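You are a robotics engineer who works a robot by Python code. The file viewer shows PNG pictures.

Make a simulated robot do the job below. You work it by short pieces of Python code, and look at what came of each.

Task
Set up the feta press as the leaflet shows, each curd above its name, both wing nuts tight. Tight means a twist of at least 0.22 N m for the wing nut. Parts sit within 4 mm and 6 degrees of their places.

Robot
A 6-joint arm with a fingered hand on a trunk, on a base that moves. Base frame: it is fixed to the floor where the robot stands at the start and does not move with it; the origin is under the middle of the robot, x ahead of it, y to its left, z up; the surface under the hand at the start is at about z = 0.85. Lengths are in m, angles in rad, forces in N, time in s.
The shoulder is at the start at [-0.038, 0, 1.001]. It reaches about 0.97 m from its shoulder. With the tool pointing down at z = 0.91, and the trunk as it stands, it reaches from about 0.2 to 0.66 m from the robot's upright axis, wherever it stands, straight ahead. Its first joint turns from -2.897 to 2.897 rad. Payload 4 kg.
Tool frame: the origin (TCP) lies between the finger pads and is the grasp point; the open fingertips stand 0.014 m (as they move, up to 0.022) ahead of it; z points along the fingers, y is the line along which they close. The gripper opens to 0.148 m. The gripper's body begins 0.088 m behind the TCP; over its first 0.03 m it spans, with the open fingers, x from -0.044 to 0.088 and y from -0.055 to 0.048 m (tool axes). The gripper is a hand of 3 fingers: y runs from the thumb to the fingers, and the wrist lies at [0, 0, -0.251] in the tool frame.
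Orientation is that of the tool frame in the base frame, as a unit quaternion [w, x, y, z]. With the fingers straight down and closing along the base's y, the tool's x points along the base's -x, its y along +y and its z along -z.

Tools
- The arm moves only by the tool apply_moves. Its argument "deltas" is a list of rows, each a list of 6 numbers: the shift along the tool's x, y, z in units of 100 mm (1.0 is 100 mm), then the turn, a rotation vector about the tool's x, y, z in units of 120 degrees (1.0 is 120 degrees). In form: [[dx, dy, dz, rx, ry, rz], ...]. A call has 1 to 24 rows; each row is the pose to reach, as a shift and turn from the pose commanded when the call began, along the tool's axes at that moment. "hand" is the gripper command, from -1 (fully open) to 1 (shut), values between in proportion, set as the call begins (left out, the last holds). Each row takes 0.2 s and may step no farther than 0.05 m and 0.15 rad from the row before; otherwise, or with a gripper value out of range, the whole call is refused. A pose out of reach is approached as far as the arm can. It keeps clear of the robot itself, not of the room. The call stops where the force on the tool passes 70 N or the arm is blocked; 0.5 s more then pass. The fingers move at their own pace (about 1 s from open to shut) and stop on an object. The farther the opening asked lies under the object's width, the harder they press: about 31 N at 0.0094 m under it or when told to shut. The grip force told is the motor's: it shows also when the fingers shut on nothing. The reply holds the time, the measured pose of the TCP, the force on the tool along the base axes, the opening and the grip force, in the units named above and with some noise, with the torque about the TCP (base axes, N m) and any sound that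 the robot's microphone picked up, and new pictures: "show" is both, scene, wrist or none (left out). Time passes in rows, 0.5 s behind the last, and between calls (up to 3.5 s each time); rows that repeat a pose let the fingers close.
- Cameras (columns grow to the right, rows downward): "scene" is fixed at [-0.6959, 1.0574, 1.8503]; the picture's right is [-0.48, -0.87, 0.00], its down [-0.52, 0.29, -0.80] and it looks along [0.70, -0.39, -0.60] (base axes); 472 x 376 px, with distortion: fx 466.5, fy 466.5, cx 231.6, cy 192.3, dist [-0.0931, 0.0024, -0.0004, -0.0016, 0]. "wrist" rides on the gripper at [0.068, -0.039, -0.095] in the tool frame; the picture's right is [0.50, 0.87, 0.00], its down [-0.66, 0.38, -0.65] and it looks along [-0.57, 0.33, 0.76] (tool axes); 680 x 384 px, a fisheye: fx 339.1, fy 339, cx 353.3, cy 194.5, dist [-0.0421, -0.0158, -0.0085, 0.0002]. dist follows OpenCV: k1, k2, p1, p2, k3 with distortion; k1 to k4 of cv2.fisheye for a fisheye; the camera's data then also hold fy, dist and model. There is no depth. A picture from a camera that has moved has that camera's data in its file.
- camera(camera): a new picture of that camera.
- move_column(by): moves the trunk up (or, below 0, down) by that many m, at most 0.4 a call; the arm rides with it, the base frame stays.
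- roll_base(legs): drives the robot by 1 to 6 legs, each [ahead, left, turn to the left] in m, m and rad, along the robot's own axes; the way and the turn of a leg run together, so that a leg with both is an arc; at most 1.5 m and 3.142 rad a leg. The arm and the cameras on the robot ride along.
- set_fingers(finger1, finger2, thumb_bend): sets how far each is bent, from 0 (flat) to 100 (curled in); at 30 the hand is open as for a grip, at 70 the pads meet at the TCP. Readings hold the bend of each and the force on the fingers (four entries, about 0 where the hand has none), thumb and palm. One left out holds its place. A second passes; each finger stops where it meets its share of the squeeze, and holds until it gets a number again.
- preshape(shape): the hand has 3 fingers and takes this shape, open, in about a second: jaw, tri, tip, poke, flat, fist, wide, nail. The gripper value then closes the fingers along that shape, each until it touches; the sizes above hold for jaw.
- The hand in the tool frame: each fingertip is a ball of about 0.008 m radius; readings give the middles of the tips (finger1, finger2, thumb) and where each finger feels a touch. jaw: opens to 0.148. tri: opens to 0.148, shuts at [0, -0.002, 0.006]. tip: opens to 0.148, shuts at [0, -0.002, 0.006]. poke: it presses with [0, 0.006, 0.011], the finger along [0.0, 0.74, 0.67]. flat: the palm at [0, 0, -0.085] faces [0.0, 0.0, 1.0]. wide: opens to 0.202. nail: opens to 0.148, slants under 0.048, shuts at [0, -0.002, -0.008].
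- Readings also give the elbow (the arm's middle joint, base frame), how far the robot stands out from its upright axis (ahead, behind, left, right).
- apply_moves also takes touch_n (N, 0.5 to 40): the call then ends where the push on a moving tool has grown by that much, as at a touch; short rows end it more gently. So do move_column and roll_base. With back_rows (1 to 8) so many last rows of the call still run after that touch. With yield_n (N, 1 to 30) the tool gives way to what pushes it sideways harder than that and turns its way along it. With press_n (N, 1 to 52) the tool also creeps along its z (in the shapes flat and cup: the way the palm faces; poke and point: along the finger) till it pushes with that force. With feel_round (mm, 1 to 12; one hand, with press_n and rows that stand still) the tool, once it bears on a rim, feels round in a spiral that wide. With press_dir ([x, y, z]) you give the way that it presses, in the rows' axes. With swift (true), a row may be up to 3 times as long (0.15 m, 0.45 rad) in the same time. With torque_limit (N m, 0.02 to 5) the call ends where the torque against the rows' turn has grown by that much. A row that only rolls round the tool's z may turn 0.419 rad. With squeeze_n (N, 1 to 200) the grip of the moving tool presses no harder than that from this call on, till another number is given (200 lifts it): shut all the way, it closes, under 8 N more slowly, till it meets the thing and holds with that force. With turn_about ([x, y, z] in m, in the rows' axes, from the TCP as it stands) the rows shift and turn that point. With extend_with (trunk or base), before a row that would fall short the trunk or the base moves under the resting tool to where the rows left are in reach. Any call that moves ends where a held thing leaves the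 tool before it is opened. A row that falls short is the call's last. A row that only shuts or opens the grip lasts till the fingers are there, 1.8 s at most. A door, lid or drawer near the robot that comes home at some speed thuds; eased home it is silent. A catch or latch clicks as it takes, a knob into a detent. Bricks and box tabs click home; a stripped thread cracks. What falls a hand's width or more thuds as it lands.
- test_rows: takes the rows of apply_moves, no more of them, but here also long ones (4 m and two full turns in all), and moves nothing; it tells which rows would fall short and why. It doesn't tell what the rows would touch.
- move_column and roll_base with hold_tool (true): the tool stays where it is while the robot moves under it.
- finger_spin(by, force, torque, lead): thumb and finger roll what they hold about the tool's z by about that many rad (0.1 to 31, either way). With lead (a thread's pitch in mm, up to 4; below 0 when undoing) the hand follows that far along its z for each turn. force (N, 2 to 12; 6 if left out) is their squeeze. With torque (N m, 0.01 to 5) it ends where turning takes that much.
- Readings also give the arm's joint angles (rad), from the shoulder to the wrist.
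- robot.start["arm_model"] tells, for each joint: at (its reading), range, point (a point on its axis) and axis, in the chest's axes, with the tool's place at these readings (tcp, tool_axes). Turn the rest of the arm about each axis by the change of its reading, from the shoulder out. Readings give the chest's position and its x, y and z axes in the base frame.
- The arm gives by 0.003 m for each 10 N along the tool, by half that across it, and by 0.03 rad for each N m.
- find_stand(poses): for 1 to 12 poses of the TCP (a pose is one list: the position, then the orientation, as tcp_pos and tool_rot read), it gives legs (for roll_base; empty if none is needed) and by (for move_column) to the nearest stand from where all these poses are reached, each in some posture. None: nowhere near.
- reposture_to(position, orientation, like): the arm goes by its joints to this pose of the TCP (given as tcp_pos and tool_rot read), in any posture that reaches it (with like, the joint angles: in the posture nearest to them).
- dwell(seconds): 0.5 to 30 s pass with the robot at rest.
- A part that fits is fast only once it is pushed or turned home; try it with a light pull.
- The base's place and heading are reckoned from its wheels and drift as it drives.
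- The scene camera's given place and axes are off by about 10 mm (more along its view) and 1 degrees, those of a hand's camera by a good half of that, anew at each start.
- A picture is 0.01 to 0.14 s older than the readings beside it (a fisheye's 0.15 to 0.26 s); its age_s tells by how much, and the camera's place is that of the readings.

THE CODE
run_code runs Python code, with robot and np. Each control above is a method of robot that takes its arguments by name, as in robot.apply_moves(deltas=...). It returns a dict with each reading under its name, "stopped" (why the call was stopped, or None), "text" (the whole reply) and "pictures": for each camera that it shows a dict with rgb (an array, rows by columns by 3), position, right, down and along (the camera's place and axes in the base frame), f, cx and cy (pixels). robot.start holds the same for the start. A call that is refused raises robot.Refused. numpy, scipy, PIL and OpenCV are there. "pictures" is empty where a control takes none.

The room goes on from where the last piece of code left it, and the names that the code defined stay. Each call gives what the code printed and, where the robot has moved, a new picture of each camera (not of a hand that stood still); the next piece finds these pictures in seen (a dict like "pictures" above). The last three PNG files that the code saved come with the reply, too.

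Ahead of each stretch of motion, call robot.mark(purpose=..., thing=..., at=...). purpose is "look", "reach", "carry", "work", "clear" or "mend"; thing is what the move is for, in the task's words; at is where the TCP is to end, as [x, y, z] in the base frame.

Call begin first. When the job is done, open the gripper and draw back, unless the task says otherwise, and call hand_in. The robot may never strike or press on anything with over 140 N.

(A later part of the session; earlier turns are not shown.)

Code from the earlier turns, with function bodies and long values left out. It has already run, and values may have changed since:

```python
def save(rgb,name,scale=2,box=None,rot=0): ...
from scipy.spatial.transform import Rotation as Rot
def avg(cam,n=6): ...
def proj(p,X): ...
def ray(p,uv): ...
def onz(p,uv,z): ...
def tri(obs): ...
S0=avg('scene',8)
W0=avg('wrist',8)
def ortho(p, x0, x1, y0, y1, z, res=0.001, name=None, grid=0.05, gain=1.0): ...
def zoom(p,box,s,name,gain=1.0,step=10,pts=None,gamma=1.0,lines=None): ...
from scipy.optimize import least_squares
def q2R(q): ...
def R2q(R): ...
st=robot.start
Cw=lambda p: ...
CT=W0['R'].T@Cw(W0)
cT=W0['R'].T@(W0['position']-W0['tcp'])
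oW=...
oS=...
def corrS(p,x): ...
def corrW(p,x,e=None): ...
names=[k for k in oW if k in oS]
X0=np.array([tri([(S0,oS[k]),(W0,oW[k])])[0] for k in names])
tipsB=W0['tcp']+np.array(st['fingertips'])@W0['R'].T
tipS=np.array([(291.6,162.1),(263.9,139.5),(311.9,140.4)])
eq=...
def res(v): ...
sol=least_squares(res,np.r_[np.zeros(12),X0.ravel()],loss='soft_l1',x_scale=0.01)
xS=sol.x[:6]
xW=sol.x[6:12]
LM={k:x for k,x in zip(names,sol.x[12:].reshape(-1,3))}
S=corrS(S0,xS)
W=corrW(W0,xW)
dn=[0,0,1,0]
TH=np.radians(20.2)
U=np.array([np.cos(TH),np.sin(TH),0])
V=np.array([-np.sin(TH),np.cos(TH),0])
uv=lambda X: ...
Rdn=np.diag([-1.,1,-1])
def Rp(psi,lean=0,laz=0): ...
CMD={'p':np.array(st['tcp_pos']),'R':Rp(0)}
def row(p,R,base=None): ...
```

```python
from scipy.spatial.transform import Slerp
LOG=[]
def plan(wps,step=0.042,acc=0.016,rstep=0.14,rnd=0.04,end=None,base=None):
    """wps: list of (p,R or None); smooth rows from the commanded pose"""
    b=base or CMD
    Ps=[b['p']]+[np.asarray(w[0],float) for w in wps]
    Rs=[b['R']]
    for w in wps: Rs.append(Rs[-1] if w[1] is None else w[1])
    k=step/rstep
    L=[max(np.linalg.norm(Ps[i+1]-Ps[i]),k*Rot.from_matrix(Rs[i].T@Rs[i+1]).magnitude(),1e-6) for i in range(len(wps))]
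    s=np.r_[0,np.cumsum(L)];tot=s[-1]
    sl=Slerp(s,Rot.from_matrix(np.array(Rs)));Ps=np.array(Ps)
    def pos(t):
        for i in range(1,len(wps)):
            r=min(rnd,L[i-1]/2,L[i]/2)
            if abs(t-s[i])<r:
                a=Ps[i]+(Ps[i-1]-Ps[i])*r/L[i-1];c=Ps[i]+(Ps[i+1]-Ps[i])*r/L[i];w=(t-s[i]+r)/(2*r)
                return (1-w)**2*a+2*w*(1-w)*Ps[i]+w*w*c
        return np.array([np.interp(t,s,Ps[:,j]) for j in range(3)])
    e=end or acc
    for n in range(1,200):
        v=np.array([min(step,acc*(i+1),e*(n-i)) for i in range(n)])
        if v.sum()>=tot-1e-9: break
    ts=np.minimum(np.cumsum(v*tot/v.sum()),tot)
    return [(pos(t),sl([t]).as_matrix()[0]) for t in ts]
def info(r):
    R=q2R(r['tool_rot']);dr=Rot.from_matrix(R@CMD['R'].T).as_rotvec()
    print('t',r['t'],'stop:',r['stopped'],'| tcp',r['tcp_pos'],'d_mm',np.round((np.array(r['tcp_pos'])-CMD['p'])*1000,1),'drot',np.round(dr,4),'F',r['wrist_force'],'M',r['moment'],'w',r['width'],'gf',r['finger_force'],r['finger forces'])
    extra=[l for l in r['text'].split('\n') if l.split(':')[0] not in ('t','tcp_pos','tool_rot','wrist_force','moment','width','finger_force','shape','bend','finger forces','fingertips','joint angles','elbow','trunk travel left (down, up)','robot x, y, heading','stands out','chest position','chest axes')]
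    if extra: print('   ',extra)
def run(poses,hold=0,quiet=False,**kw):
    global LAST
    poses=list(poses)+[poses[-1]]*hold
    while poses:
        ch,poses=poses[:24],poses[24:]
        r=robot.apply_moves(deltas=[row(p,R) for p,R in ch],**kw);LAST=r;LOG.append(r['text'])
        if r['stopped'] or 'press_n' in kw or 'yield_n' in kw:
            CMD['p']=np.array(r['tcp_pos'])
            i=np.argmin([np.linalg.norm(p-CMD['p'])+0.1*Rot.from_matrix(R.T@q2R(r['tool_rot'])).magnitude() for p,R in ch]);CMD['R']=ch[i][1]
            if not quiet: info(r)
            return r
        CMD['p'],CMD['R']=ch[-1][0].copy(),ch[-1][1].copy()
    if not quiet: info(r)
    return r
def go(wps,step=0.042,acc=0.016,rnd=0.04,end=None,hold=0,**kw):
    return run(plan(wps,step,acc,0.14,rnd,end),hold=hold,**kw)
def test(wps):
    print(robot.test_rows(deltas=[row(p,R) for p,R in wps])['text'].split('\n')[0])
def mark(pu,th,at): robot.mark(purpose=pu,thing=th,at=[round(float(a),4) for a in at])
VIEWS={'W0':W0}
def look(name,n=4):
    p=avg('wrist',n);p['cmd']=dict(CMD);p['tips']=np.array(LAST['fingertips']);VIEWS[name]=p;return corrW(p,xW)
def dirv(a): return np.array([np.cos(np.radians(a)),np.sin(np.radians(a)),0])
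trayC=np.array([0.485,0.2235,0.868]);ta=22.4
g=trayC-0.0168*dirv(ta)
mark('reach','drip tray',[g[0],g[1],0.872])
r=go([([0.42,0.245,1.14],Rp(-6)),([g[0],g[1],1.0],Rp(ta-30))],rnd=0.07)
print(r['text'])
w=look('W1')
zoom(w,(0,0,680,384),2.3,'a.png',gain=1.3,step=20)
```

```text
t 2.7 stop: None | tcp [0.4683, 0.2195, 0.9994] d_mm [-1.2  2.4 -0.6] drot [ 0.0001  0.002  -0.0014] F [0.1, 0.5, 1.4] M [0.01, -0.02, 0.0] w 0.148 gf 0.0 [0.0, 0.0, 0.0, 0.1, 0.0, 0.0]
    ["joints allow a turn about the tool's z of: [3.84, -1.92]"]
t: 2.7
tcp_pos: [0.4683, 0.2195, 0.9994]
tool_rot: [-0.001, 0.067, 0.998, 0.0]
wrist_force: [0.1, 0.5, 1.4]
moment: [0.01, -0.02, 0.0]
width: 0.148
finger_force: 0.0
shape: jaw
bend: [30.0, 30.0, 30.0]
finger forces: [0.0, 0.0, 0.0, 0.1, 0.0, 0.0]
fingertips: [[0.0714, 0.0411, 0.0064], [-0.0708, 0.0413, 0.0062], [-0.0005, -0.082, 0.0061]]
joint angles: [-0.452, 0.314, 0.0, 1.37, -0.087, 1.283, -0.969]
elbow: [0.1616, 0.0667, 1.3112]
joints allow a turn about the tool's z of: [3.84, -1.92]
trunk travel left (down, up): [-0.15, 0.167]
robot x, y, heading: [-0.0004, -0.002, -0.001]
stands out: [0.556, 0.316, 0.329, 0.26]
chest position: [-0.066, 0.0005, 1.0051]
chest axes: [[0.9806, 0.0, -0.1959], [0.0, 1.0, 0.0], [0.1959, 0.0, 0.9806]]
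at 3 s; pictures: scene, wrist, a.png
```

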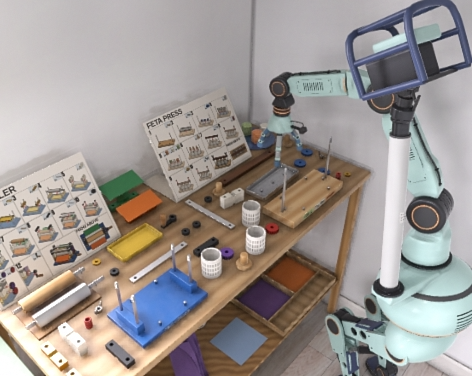

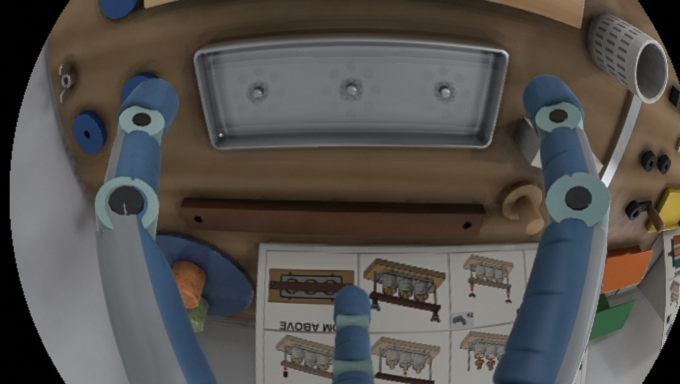

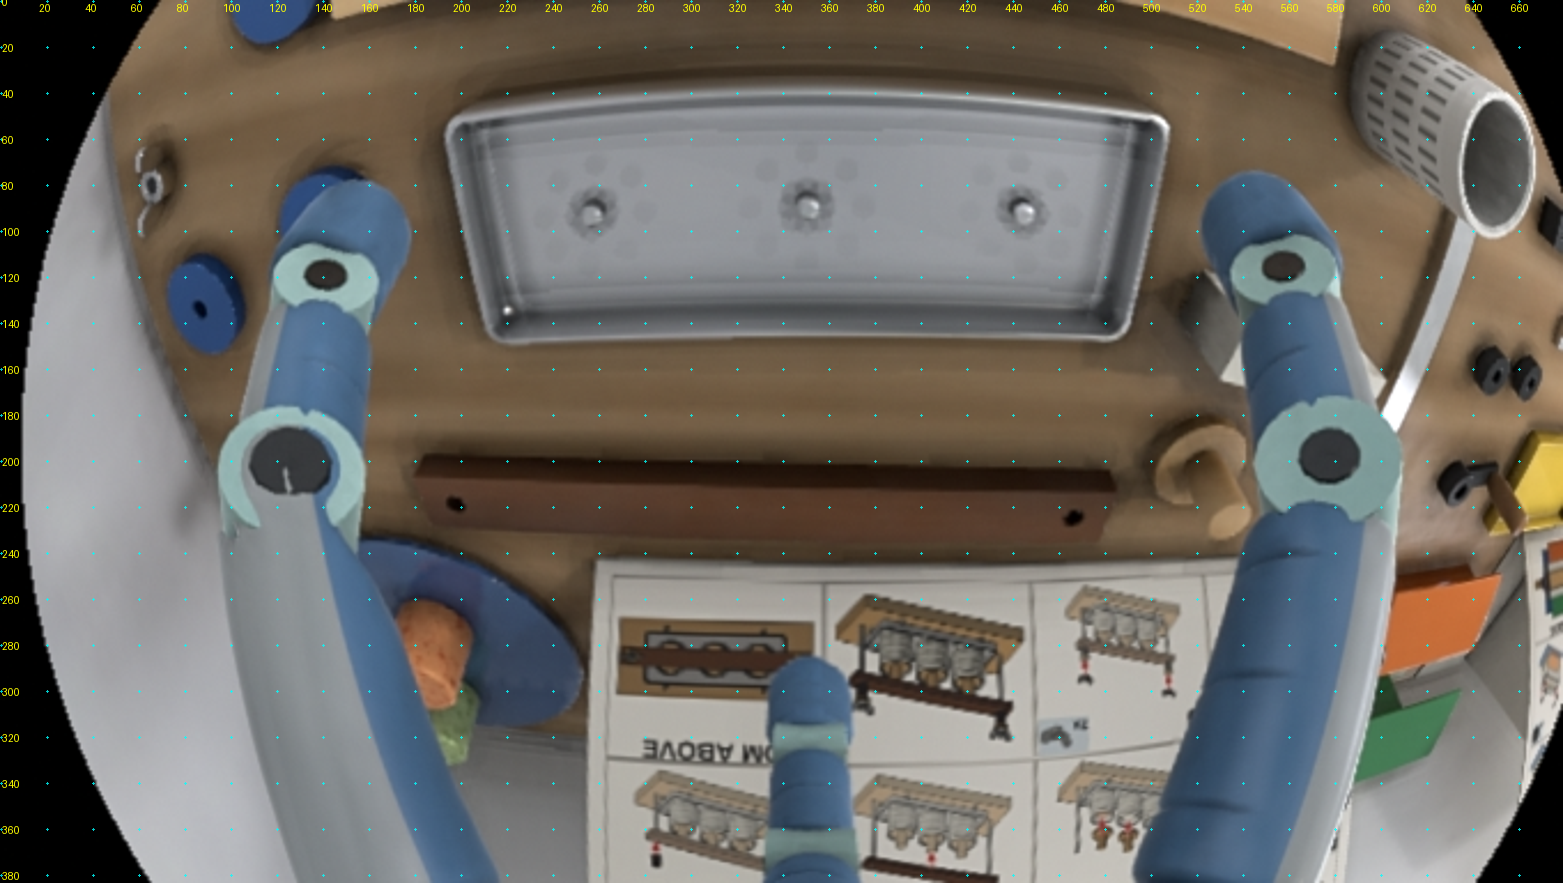

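```python
save(np.clip(w['rgb']*1.4,0,255),'a.png',5,box=(250,235,560,384),rot=180)
zoom(w,(180,20,530,240),4.5,'b.png',gain=1.3)
def darkc(p,uv0,r=4,sign=-1):
    g=p['rgb'].mean(2);u,v=uv0
    for _ in range(4):
        x0,y0=int(round(u)),int(round(v));R=int(np.ceil(r))+1
        ys,xs=np.mgrid[max(0,y0-R):min(g.shape[0],y0+R+1),max(0,x0-R):min(g.shape[1],x0+R+1)]
        m=np.hypot(xs-u,ys-v)<=r;a=sign*g[ys,xs]
        lo=np.percentile(a[m],35);hi=a[m].max();wt=np.clip(a-(lo+0.35*(hi-lo)),0,None)*m
        u,v=(wt*xs).sum()/wt.sum(),(wt*ys).sum()/wt.sum()
    return np.array([u,v])
for k in LM:
    q=proj(w,LM[k])[0]
    if 0<q[0]<680 and 0<q[1]<384: print(k,q.round(1),darkc(w,q).round(1))
zoom(w,(0,0,680,384),2.3,'c.png',gain=1.3,step=0,pts=[proj(w,LM[k])[0] for k in LM])
```

```text
dB [141.2 100.4] [141.7 105.5]
dC [ 86.1 133.9] [ 86.8 134.1]
barL [466.5 225.3] [466.7 224.8]
wbR [546.2 157.1] [546.9 163. ]
bBL [585.2  28.7] [587.2  27.5]
bBR [143.5   6. ] [140.8   3.2]
f1 [535.8 226.9] [531.8 235.8]
rodR [49.1 22.9] [50.3 22.8]
s1a [640.8  91.4] [640.9  83.4]
s1b [583.1 224. ] [578.4 220.2]
n1 [651.3 164.2] [650.8 163.3]
n2 [666.1 167.3] [665.3 166.3]
n3 [568.9 204.2] [569.3 205.4]
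wbL [590.6 173.2] [583.  170.3]
crank [634.6 214.3] [635.2 213.6]
at 3 s; pictures: a.png, b.png, c.png
```

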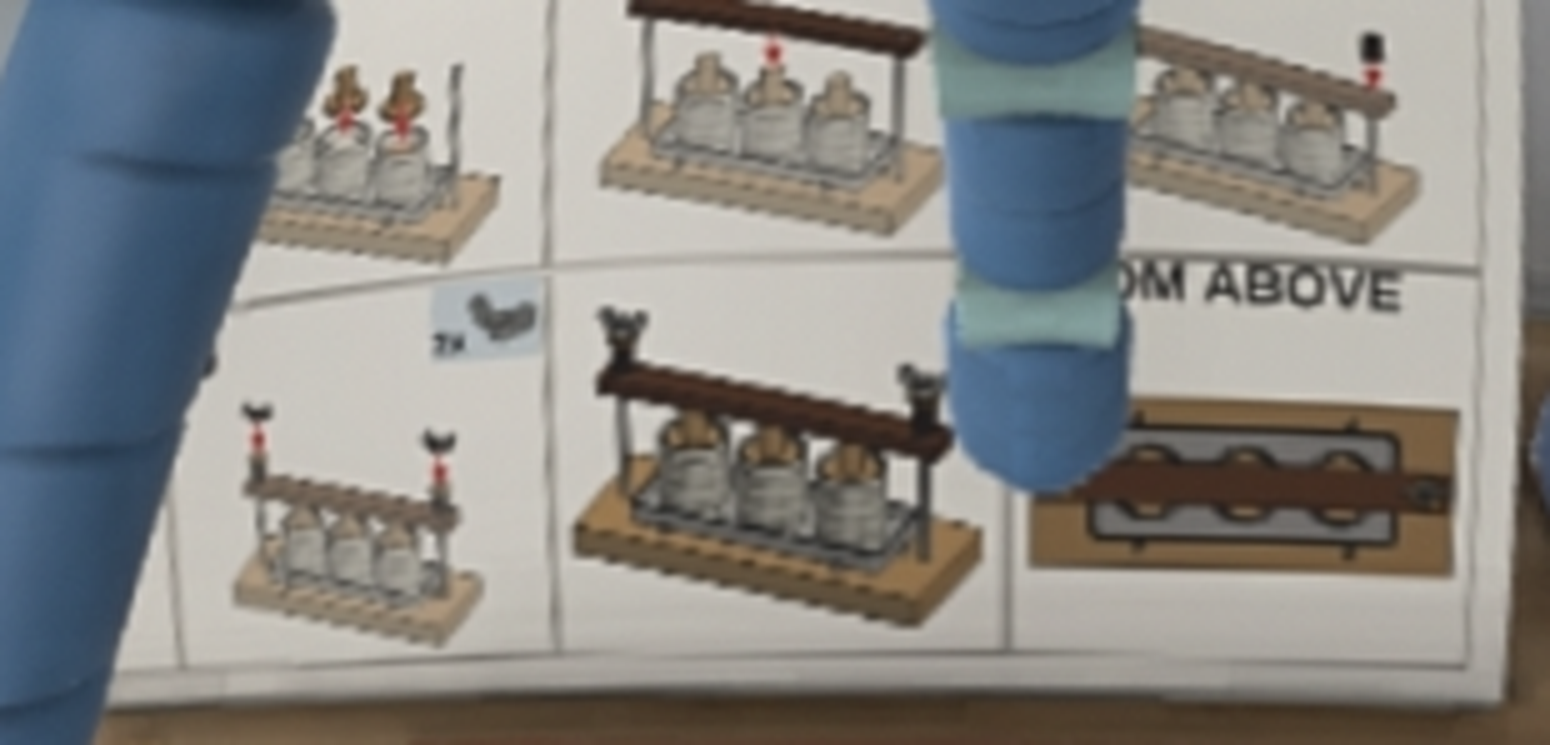

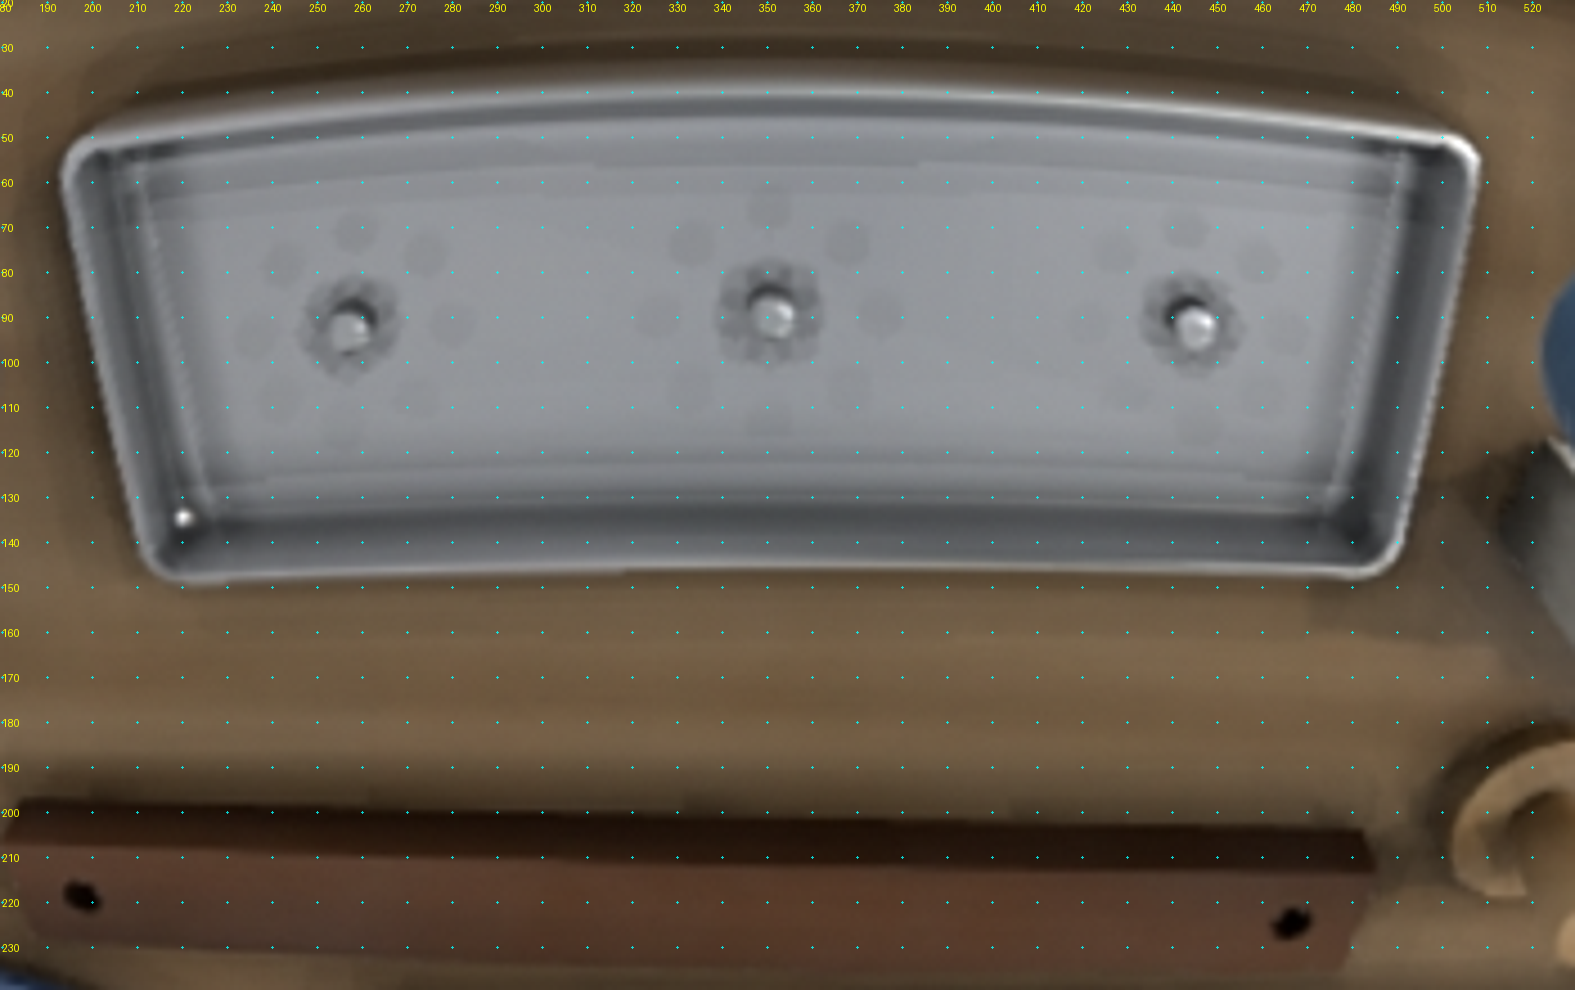

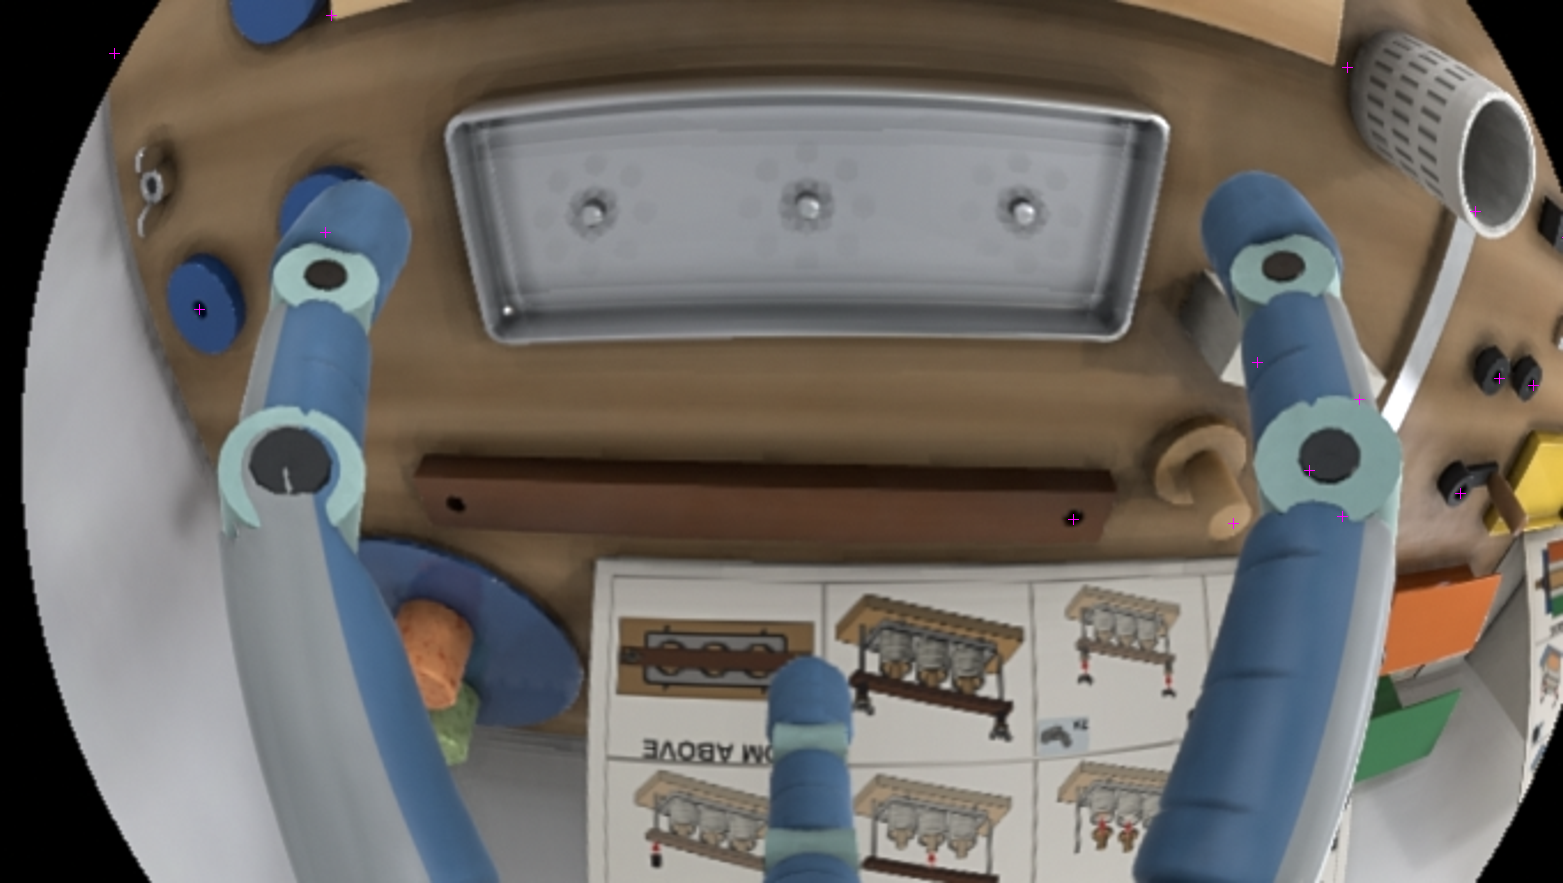

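```python
OBS={'S0':dict(oS),'W0':dict(oW)};VIEWS['S0']=S0
OBS['W0'].update({'nutR':(71,109.6),'tp1':(244.2,137.8),'tp2':(199.3,135.3)})
OBS['W1']={'dC':(86.8,134.1),'barL':(466.7,224.8),'barR':(197.7,218.7),'bBL':(581.3,28.3),'bBR':(143,8.3),'f1':(533.9,226),'n1':(650.8,163.3),'n2':(665.3,166.3),'crank':(635.2,213.6),'nutR':(65.6,79.8),'tp1':(444.9,92.3),'tp2':(351.2,90.2)}
SIG={'f1':1,'f2':1,'bBL':.8,'bBR':.8,'bFR':.8,'rodL':1,'rodR':1,'tp1':.6,'tp2':.6}
eq+= [['barL','barR'],['tp1','tp2']]
EV={};GRP={};GX={}
def cam(n):
    if n[0]=='S': return corrS(VIEWS[n],xS)
    return corrW(VIEWS[n],xW,EV.get(n))
def BA(verbose=True,show=None):
    global xS,xW
    cnt={}
    for v in OBS:
        for k in OBS[v]: cnt[k]=cnt.get(k,0)+1
    ks=[k for k in cnt if cnt[k]>=2];ix={k:i for i,k in enumerate(ks)}
    ws=[v for v in OBS if v[0]!='S']
    X0=np.array([LM[k] if k in LM else tri([(cam(v),OBS[v][k]) for v in OBS if k in OBS[v]])[0] for k in ks])
    D={v:([ix[k] for k in OBS[v] if k in ix],np.array([OBS[v][k] for k in OBS[v] if k in ix]),np.array([SIG.get(k,0.4) for k in OBS[v] if k in ix])) for v in OBS}
    def res(x):
        E=x[12:12+6*len(ws)].reshape(-1,6);X=x[12+6*len(ws):].reshape(-1,3)
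        r=[x[:3]/0.01,x[3:6]/0.012,x[6:9]/0.004,x[9:12]/0.007,(E[:,:3]/0.0004).ravel(),(E[:,3:]/0.001).ravel()]
        for v in OBS:
            c=corrS(VIEWS[v],x[:6]) if v[0]=='S' else corrW(VIEWS[v],x[6:12],E[ws.index(v)])
            i,o,s=D[v]
            if len(i): r.append(((proj(c,X[i])-o)/s[:,None]).ravel())
        r.append((proj(corrS(S0,x[:6]),tipsB)-tipS).ravel()/1.0)
        for g_ in eq:
            z=np.array([X[ix[k],2] for k in g_ if k in ix])
            if len(z)>1: r.append((z-z.mean())/0.0004)
        return np.concatenate(r)
    x0=np.r_[xS,xW,np.concatenate([EV.get(v,np.zeros(6)) for v in ws]),X0.ravel()]
    sol=least_squares(res,x0,loss='soft_l1',x_scale=0.01,max_nfev=40)
    x=sol.x;xS=x[:6];xW=x[6:12]
    for i,v in enumerate(ws): EV[v]=x[12+6*i:18+6*i]
    for k,X in zip(ks,x[12+6*len(ws):].reshape(-1,3)): LM[k]=X
    C=np.linalg.inv(sol.jac.T@sol.jac)
    print('cost',round(sol.cost,1),'xS',xS,'xW',xW,'sd',np.sqrt(np.diag(C))[6:12])
    if verbose:
        for k in ks:
            if show is None or k in show: print(k,LM[k],{v:tuple(np.round(proj(cam(v),LM[k])[0]-OBS[v][k],1).tolist()) for v in OBS if k in OBS[v]})
BA()
w=cam('W1');S=cam('S0');W=cam('W0')
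print(onz(w,[(444.9,92.3),(351.2,90.2),(257,92.8)],LM['tp1'][2]))
print('bar',np.linalg.norm(LM['barL']-LM['barR']),np.linalg.norm(LM['rodL']-LM['rodR']))
ortho(w,0.38,0.6,0.08,0.38,0.868,0.00025,'a.png',gain=1.3,grid=0.02)
ortho(W,0.22,0.48,0.0,0.38,0.890,0.00025,'b.png',gain=1.3,grid=0.02)
ortho(S,0.22,0.48,0.0,0.38,0.890,0.00025,'c.png',gain=1.3,grid=0.02)
```

```text
cost 7.1 xS [-0.0045  0.0009 -0.0032 -0.0151 -0.0095  0.0056] xW [ 0.002  -0.0038  0.0004 -0.0053  0.0066  0.0028] sd [0.0035 0.0029 0.0028 0.004  0.0034 0.0041]
washR [ 0.3979 -0.0636  0.8559] {'S0': (0.1, -0.1), 'W0': (0.1, 0.0)}
slvR [ 0.3921 -0.011   0.877 ] {'S0': (0.0, -0.2), 'W0': (0.1, -0.0)}
dA [0.4526 0.0114 0.8598] {'S0': (0.1, 0.2), 'W0': (0.0, 0.1)}
dB [0.5484 0.0556 0.8598] {'S0': (-0.1, -0.1), 'W0': (-0.0, -0.1)}
dC [ 0.6051 -0.0195  0.8598] {'S0': (0.1, 0.0), 'W0': (0.1, 0.1), 'W1': (-0.1, -0.0)}
barL [0.5697 0.3854 0.8648] {'S0': (0.1, -0.0), 'W0': (0.0, 0.2), 'W1': (-0.0, -0.1)}
barR [0.6648 0.1269 0.8649] {'S0': (-0.1, 0.1), 'W1': (-0.0, 0.0)}
wbR [0.458  0.3864 0.8901] {'S0': (-0.1, -0.0), 'W0': (-0.0, -0.1)}
wbL [0.448  0.4498 0.89  ] {'S0': (0.0, -0.1), 'W0': (0.0, -0.0)}
bBL [0.3489 0.3558 0.8783] {'S0': (-0.3, 0.3), 'W0': (-0.2, -0.1), 'W1': (0.1, 0.0)}
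bBR [0.4595 0.0552 0.8783] {'S0': (-0.4, 0.1), 'W0': (-0.3, 0.0), 'W1': (0.0, -0.1)}
bFR [0.3398 0.0113 0.8783] {'S0': (0.1, 0.3), 'W0': (-0.0, 0.1)}
gR [0.2597 0.3742 0.8632] {'S0': (0.1, -0.0), 'W0': (0.0, 0.0)}
gP [0.2269 0.5609 0.8632] {'S0': (-0.1, -0.0), 'W0': (-0.0, -0.0)}
bk1 [0.2917 0.574  0.8662] {'S0': (0.0, 0.2), 'W0': (-0.0, 0.0)}
bk2 [0.2727 0.6346 0.8661] {'S0': (-0.1, -0.2), 'W0': (0.0, -0.1)}
s1a [0.3408 0.4876 0.8568] {'S0': (-0.1, 0.1), 'W0': (-0.0, -0.0)}
s1b [0.5183 0.5524 0.8567] {'S0': (0.0, -0.2), 'W0': (0.1, -0.0)}
s2a [0.3262 0.6662 0.8568] {'S0': (-0.1, -0.0), 'W0': (-0.0, -0.1)}
n1 [0.3929 0.5855 0.8636] {'S0': (-0.2, 0.1), 'W0': (-0.0, -0.2), 'W1': (-0.1, 0.0)}
n2 [0.3762 0.6316 0.8634] {'S0': (0.1, 0.0), 'W0': (-0.1, -0.1), 'W1': (0.2, 0.1)}
n3 [0.4999 0.4892 0.8635] {'S0': (0.0, -0.0), 'W0': (0.0, 0.0)}
crank [0.4631 0.6405 0.8634] {'S0': (0.2, -0.2), 'W0': (0.3, 0.0), 'W1': (-0.2, -0.0)}
f1 [0.5249 0.4326 0.8931] {'S0': (0.0, 0.3), 'W0': (-0.4, 0.1), 'W1': (0.3, 0.1)}
f2 [0.1647 0.5365 0.8932] {'S0': (-0.3, 0.4), 'W0': (-0.2, -0.1)}
rodL [0.2973 0.3143 1.0533] {'S0': (-0.4, -0.2), 'W0': (-0.0, -0.1)}
rodR [0.3897 0.0582 1.0533] {'S0': (-0.6, 0.0), 'W0': (-0.2, -0.1)}
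slvL [0.1547 1.007  0.877 ] {'S0': (0.1, 0.2), 'W0': (-0.0, 0.2)}
nutR [ 0.5438 -0.0489  0.8645] {'W0': (-0.1, 0.0), 'W1': (0.0, -0.0)}
tp1 [0.459  0.2918 0.8581] {'W0': (-0.2, 0.1), 'W1': (0.1, -0.0)}
tp2 [0.4866 0.2253 0.8581] {'W0': (0.3, -0.1), 'W1': (-0.1, 0.0)}
[[0.459  0.2916 0.8581]
 [0.4865 0.2254 0.8581]
 [0.5131 0.1584 0.8581]]
bar 0.27540700248920547 0.2722545217313348
at 3 s; pictures: a.png, b.png, c.png
```

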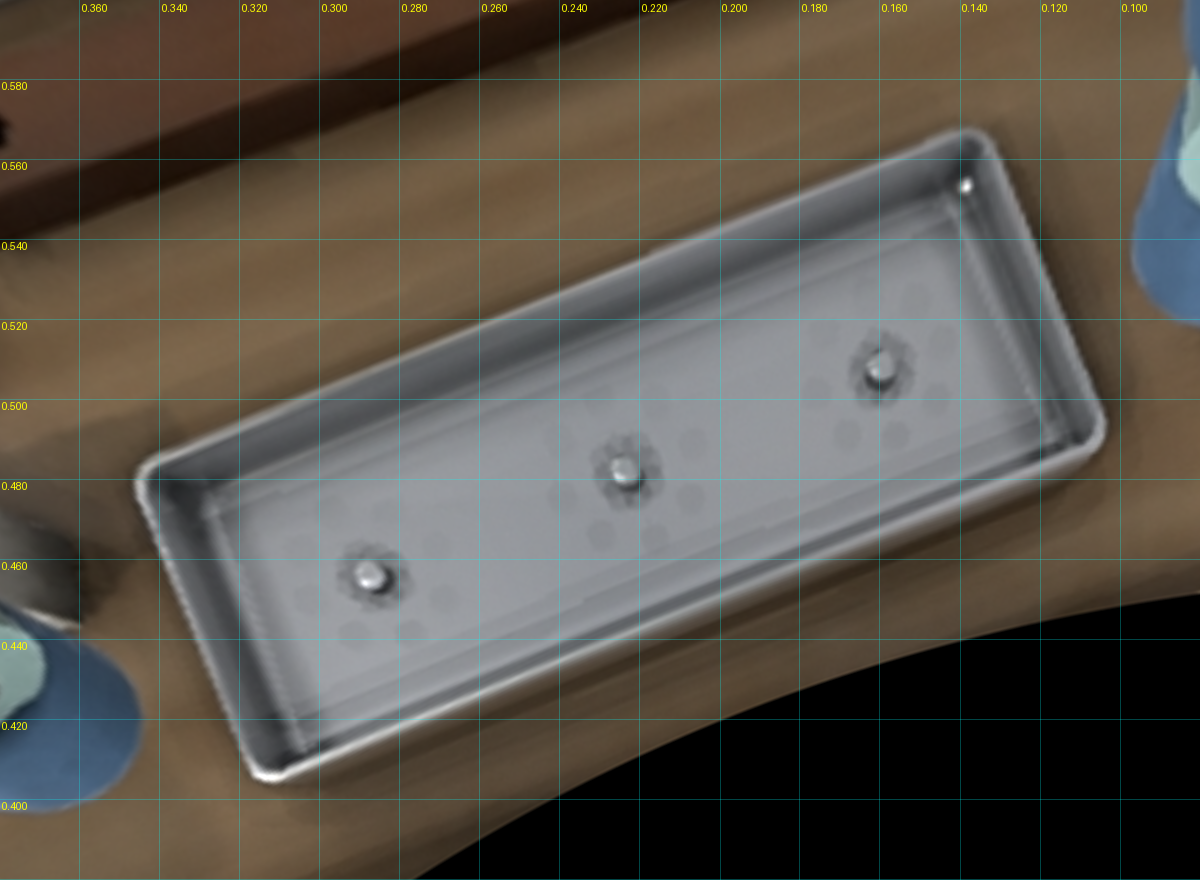

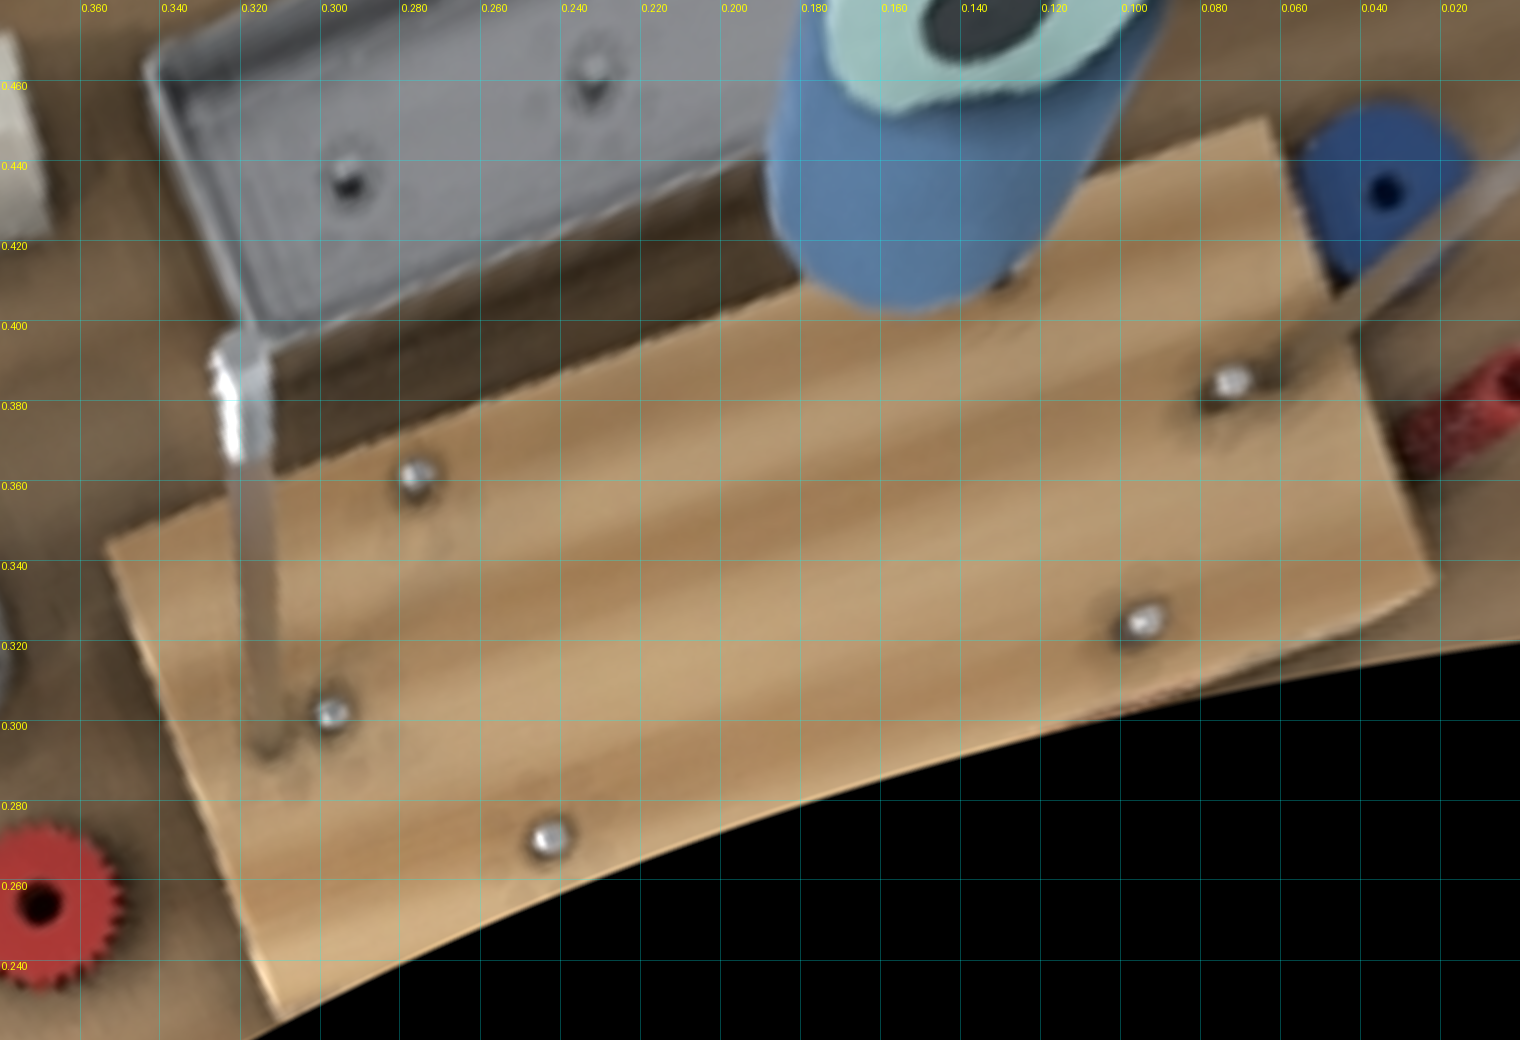

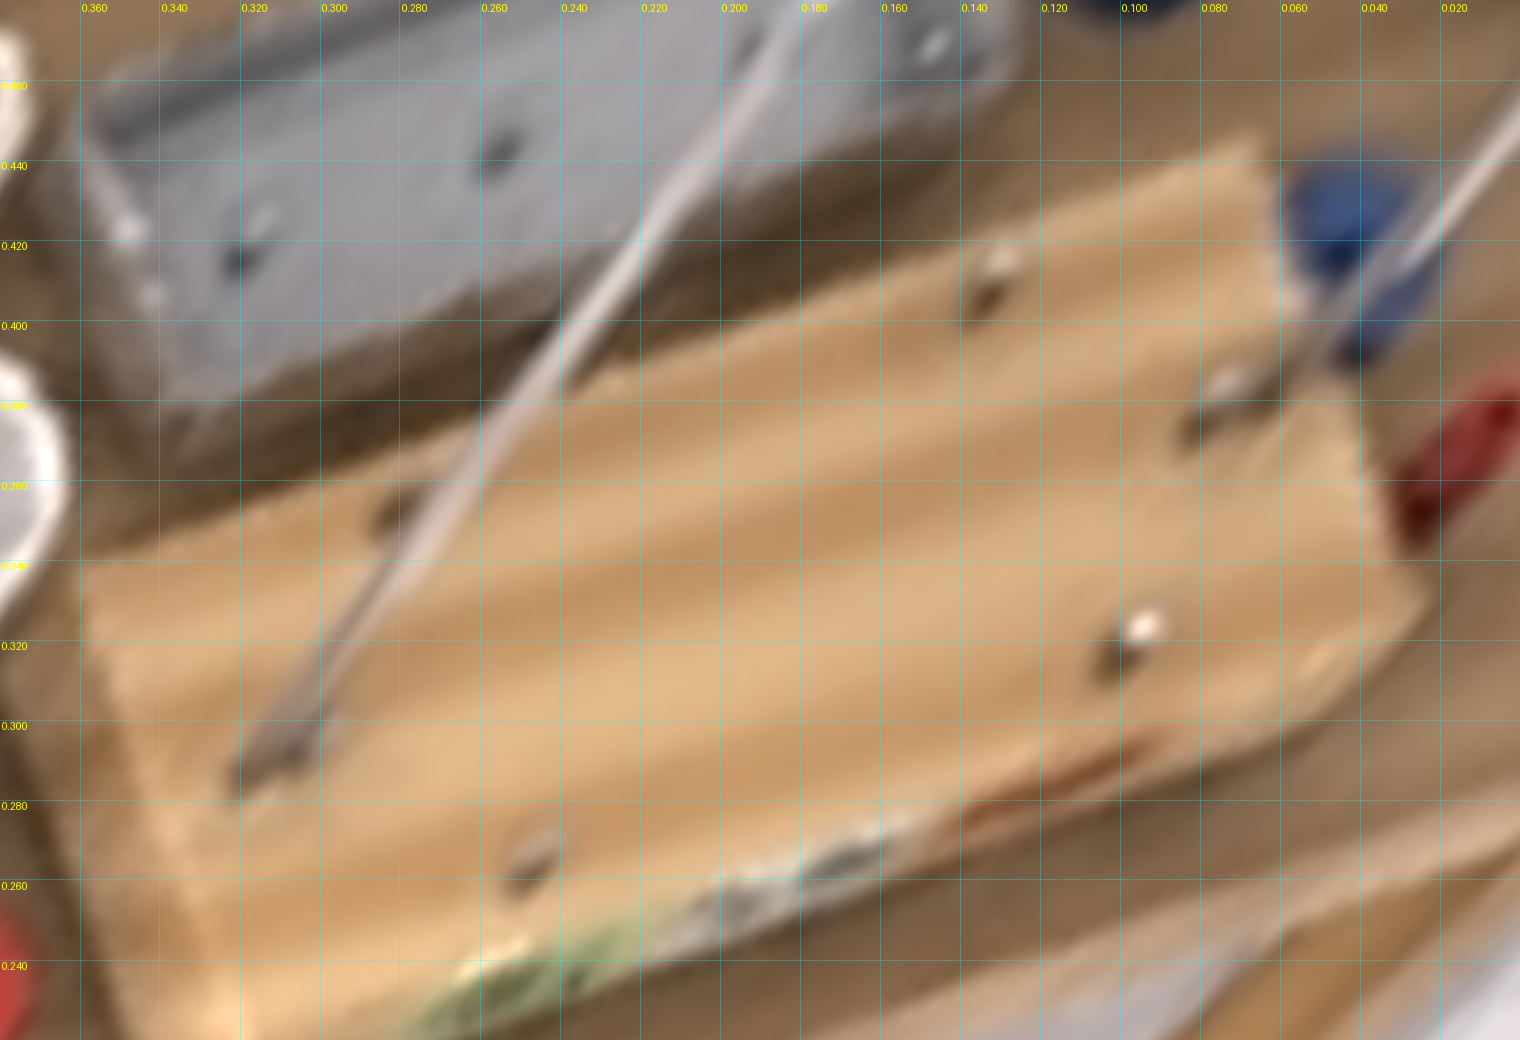

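```python
def pose_of(p):
    R=Cw(p)@CT.T;return p['position']-R@cT,R
print([ (robot.camera(camera='wrist')['pictures']['wrist']['position']) for _ in range(3)])
print(pose_of(VIEWS['W1']),CMD)
H=lambda wd:float(np.clip(1-wd/0.074,-1,1))
CMD['p']=np.array(LAST['tcp_pos'])
trayC=np.array([0.4863,0.2252,0.868]);ta=22.1
g=trayC-0.0168*dirv(ta)
mark('reach','drip tray',[g[0],g[1],0.873])
r=go([([g[0],g[1],0.90],Rp(ta-30))],hand=H(0.14))
print(r['fingertips'],r['bend'])
r=go([([g[0],g[1],0.873],None)],step=0.01,touch_n=4)
w=look('W2')
zoom(w,(0,0,680,384),2.3,'a.png',gain=1.3,step=20)
```

```text
[array([0.3979, 0.1908, 1.0938]), array([0.3979, 0.1908, 1.0938]), array([0.3979, 0.1908, 1.0938])]
(array([0.4668, 0.2196, 0.9995]), array([[-0.9911,  0.1334, -0.0027],
       [ 0.1335,  0.9911,  0.0002],
       [ 0.0027, -0.    , -1.0001]])) {'p': array([0.4695, 0.2171, 1.    ]), 'R': array([[-0.9912,  0.1323,  0.    ],
       [ 0.1323,  0.9912,  0.    ],
       [ 0.    ,  0.    , -1.    ]])}
t 4.2 stop: None | tcp [0.4735, 0.2178, 0.8992] d_mm [ 2.8 -1.1 -0.8] drot [0.0001 0.002  0.0038] F [0.4, 0.5, 0.2] M [0.04, -0.01, 0.0] w 0.1389 gf 0.0 [0.0, 0.1, 0.0, 0.0, 0.0, 0.1]
    ["joints allow a turn about the tool's z of: [3.84, -1.92]"]
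[[0.067, 0.0391, 0.005], [-0.066, 0.0393, 0.0061], [0.0006, -0.0779, 0.0061]] [32.0, 32.0, 33.0]
t 5.7 stop: None | tcp [0.473, 0.2179, 0.8739] d_mm [ 2.3 -1.   0.9] drot [0.0001 0.002  0.0038] F [-0.4, 0.7, 0.5] M [0.02, 0.01, -0.02] w 0.1398 gf 0.1 [0.0, 0.0, 0.0, 0.0, 0.1, 0.0]
    ["joints allow a turn about the tool's z of: [3.84, -1.92]"]
at 6 s; pictures: scene, wrist, a.png
```

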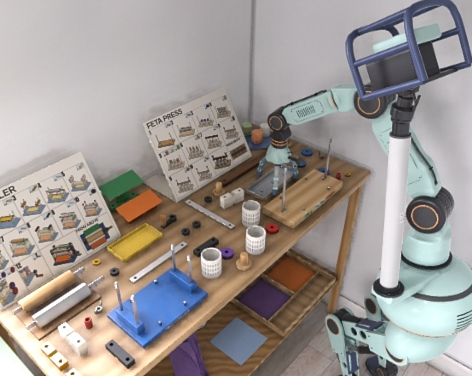

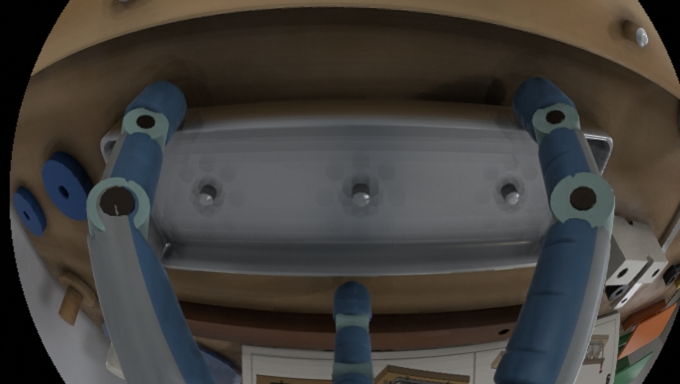

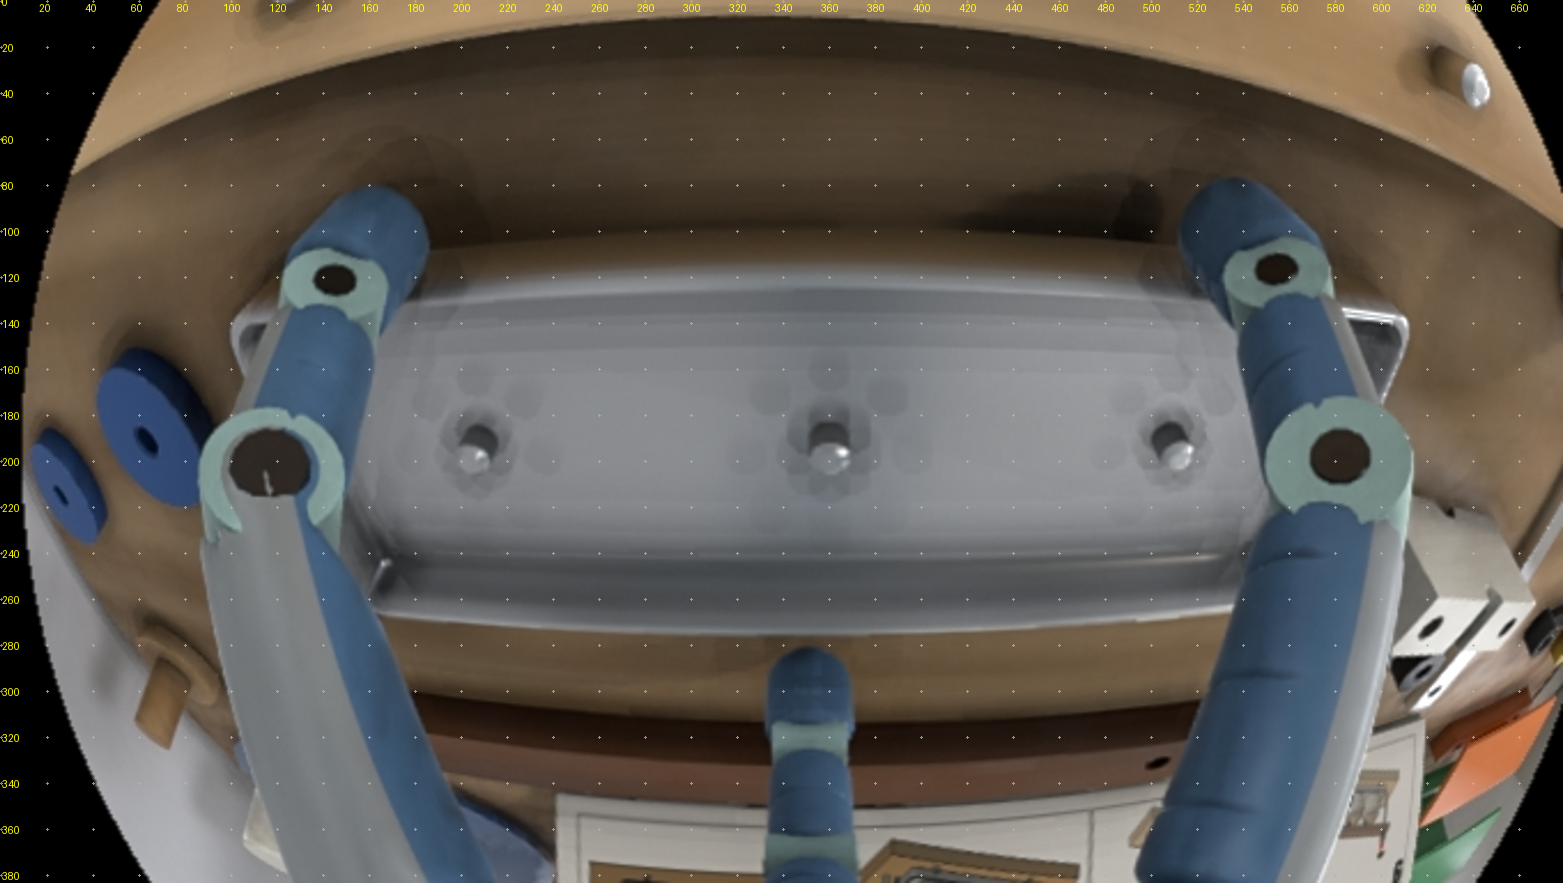

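```python
def addobs(v,d,dark=()):
    o=OBS.setdefault(v,{})
    for k,q in d.items():
        o[k]=tuple(darkc(VIEWS[v],q,r=dark[k]).round(2)) if k in dark else q
addobs('W2',{'tp1':(512.3,197.5),'tp2':(360,198.5),'tp3':(205.4,198.7),'dB':(63,190.5),'dC':(25.7,214.6),'barL':(502.5,330.9),'wbR':(621.5,272),'wbL':(655,271.5),'pBL':(640.6,36.3)},dark={'dB':9,'dC':6,'barL':7,'wbR':8,'wbL':6})
OBS['W1']['tp3']=(257,92.8);OBS['W0']['pBL']=(252,86);SIG['pBL']=0.8;SIG['tp3']=0.6;eq[-1].append('tp3')
print(OBS['W2'])
BA(show=list(OBS['W2'])+['washR','s1a','bBL','rodL','rodR']);print(EV)
print(pose_of(VIEWS['W2'])[0],LAST['tcp_pos'])
S1=avg('scene',4);zoom(S1,(225,95,330,215),10,'a.png',gain=1.1)
```

```text
{'tp1': (512.3, 197.5), 'tp2': (360, 198.5), 'tp3': (205.4, 198.7), 'dB': (np.float64(63.73), np.float64(191.36)), 'dC': (np.float64(26.18), np.float64(214.98)), 'barL': (np.float64(503.4), np.float64(331.36)), 'wbR': (np.float64(620.83), np.float64(271.45)), 'wbL': (np.float64(656.65), np.float64(273.06)), 'pBL': (640.6, 36.3)}
cost 12.6 xS [-0.0051  0.0012 -0.0027 -0.0157 -0.0089  0.0062] xW [ 0.0017 -0.0035  0.0004 -0.0033  0.0067  0.0025] sd [0.0033 0.0028 0.0028 0.0029 0.0024 0.0039]
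washR [ 0.3989 -0.065   0.8551] {'S0': (0.2, -0.1), 'W0': (0.1, 0.1)}
dB [0.5502 0.0546 0.858 ] {'S0': (-0.2, -0.0), 'W0': (0.2, -0.1), 'W2': (-0.1, 0.1)}
dC [ 0.6074 -0.0217  0.8581] {'S0': (0.1, 0.0), 'W0': (0.1, 0.0), 'W1': (-0.2, -0.0), 'W2': (0.2, 0.0)}
barL [0.5703 0.3853 0.8639] {'S0': (0.1, 0.0), 'W0': (0.1, 0.2), 'W1': (-0.1, -0.2), 'W2': (0.1, 0.1)}
wbR [0.4585 0.386  0.889 ] {'S0': (-0.1, 0.0), 'W0': (-0.2, -0.3), 'W2': (0.2, 0.3)}
wbL [0.4478 0.4498 0.8902] {'S0': (0.1, -0.2), 'W0': (0.2, 0.1), 'W2': (-0.5, -0.4)}
bBL [0.3492 0.3556 0.878 ] {'S0': (-0.4, 0.2), 'W0': (-0.2, -0.1), 'W1': (0.1, -0.0)}
s1a [0.3412 0.4874 0.8559] {'S0': (-0.1, 0.1), 'W0': (-0.0, -0.0)}
rodL [0.2977 0.3143 1.0531] {'S0': (-0.5, -0.2), 'W0': (-0.0, -0.1)}
rodR [0.3906 0.0577 1.053 ] {'S0': (-0.6, -0.0), 'W0': (-0.2, -0.1)}
tp1 [0.4592 0.2913 0.8589] {'W0': (-0.5, 0.3), 'W1': (0.3, 0.2), 'W2': (-0.1, -0.3)}
tp2 [0.4866 0.2248 0.8588] {'W0': (0.0, -0.0), 'W1': (-0.3, -0.1), 'W2': (0.2, 0.1)}
pBL [0.3631 0.2753 0.8865] {'W0': (0.0, 0.2), 'W2': (0.0, -0.1)}
tp3 [0.5132 0.1584 0.8589] {'W1': (0.1, 0.2), 'W2': (-0.1, -0.1)}
{'W0': array([-0.0001,  0.    , -0.0001,  0.0002,  0.0002,  0.0004]), 'W1': array([ 0.0001, -0.0001,  0.0001, -0.    ,  0.    , -0.0007]), 'W2': array([-0.0001,  0.0001,  0.    , -0.0001, -0.0001,  0.0002])}
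[0.4702 0.2167 0.8749] [0.473, 0.2179, 0.8739]
at 6 s; pictures: a.png
```

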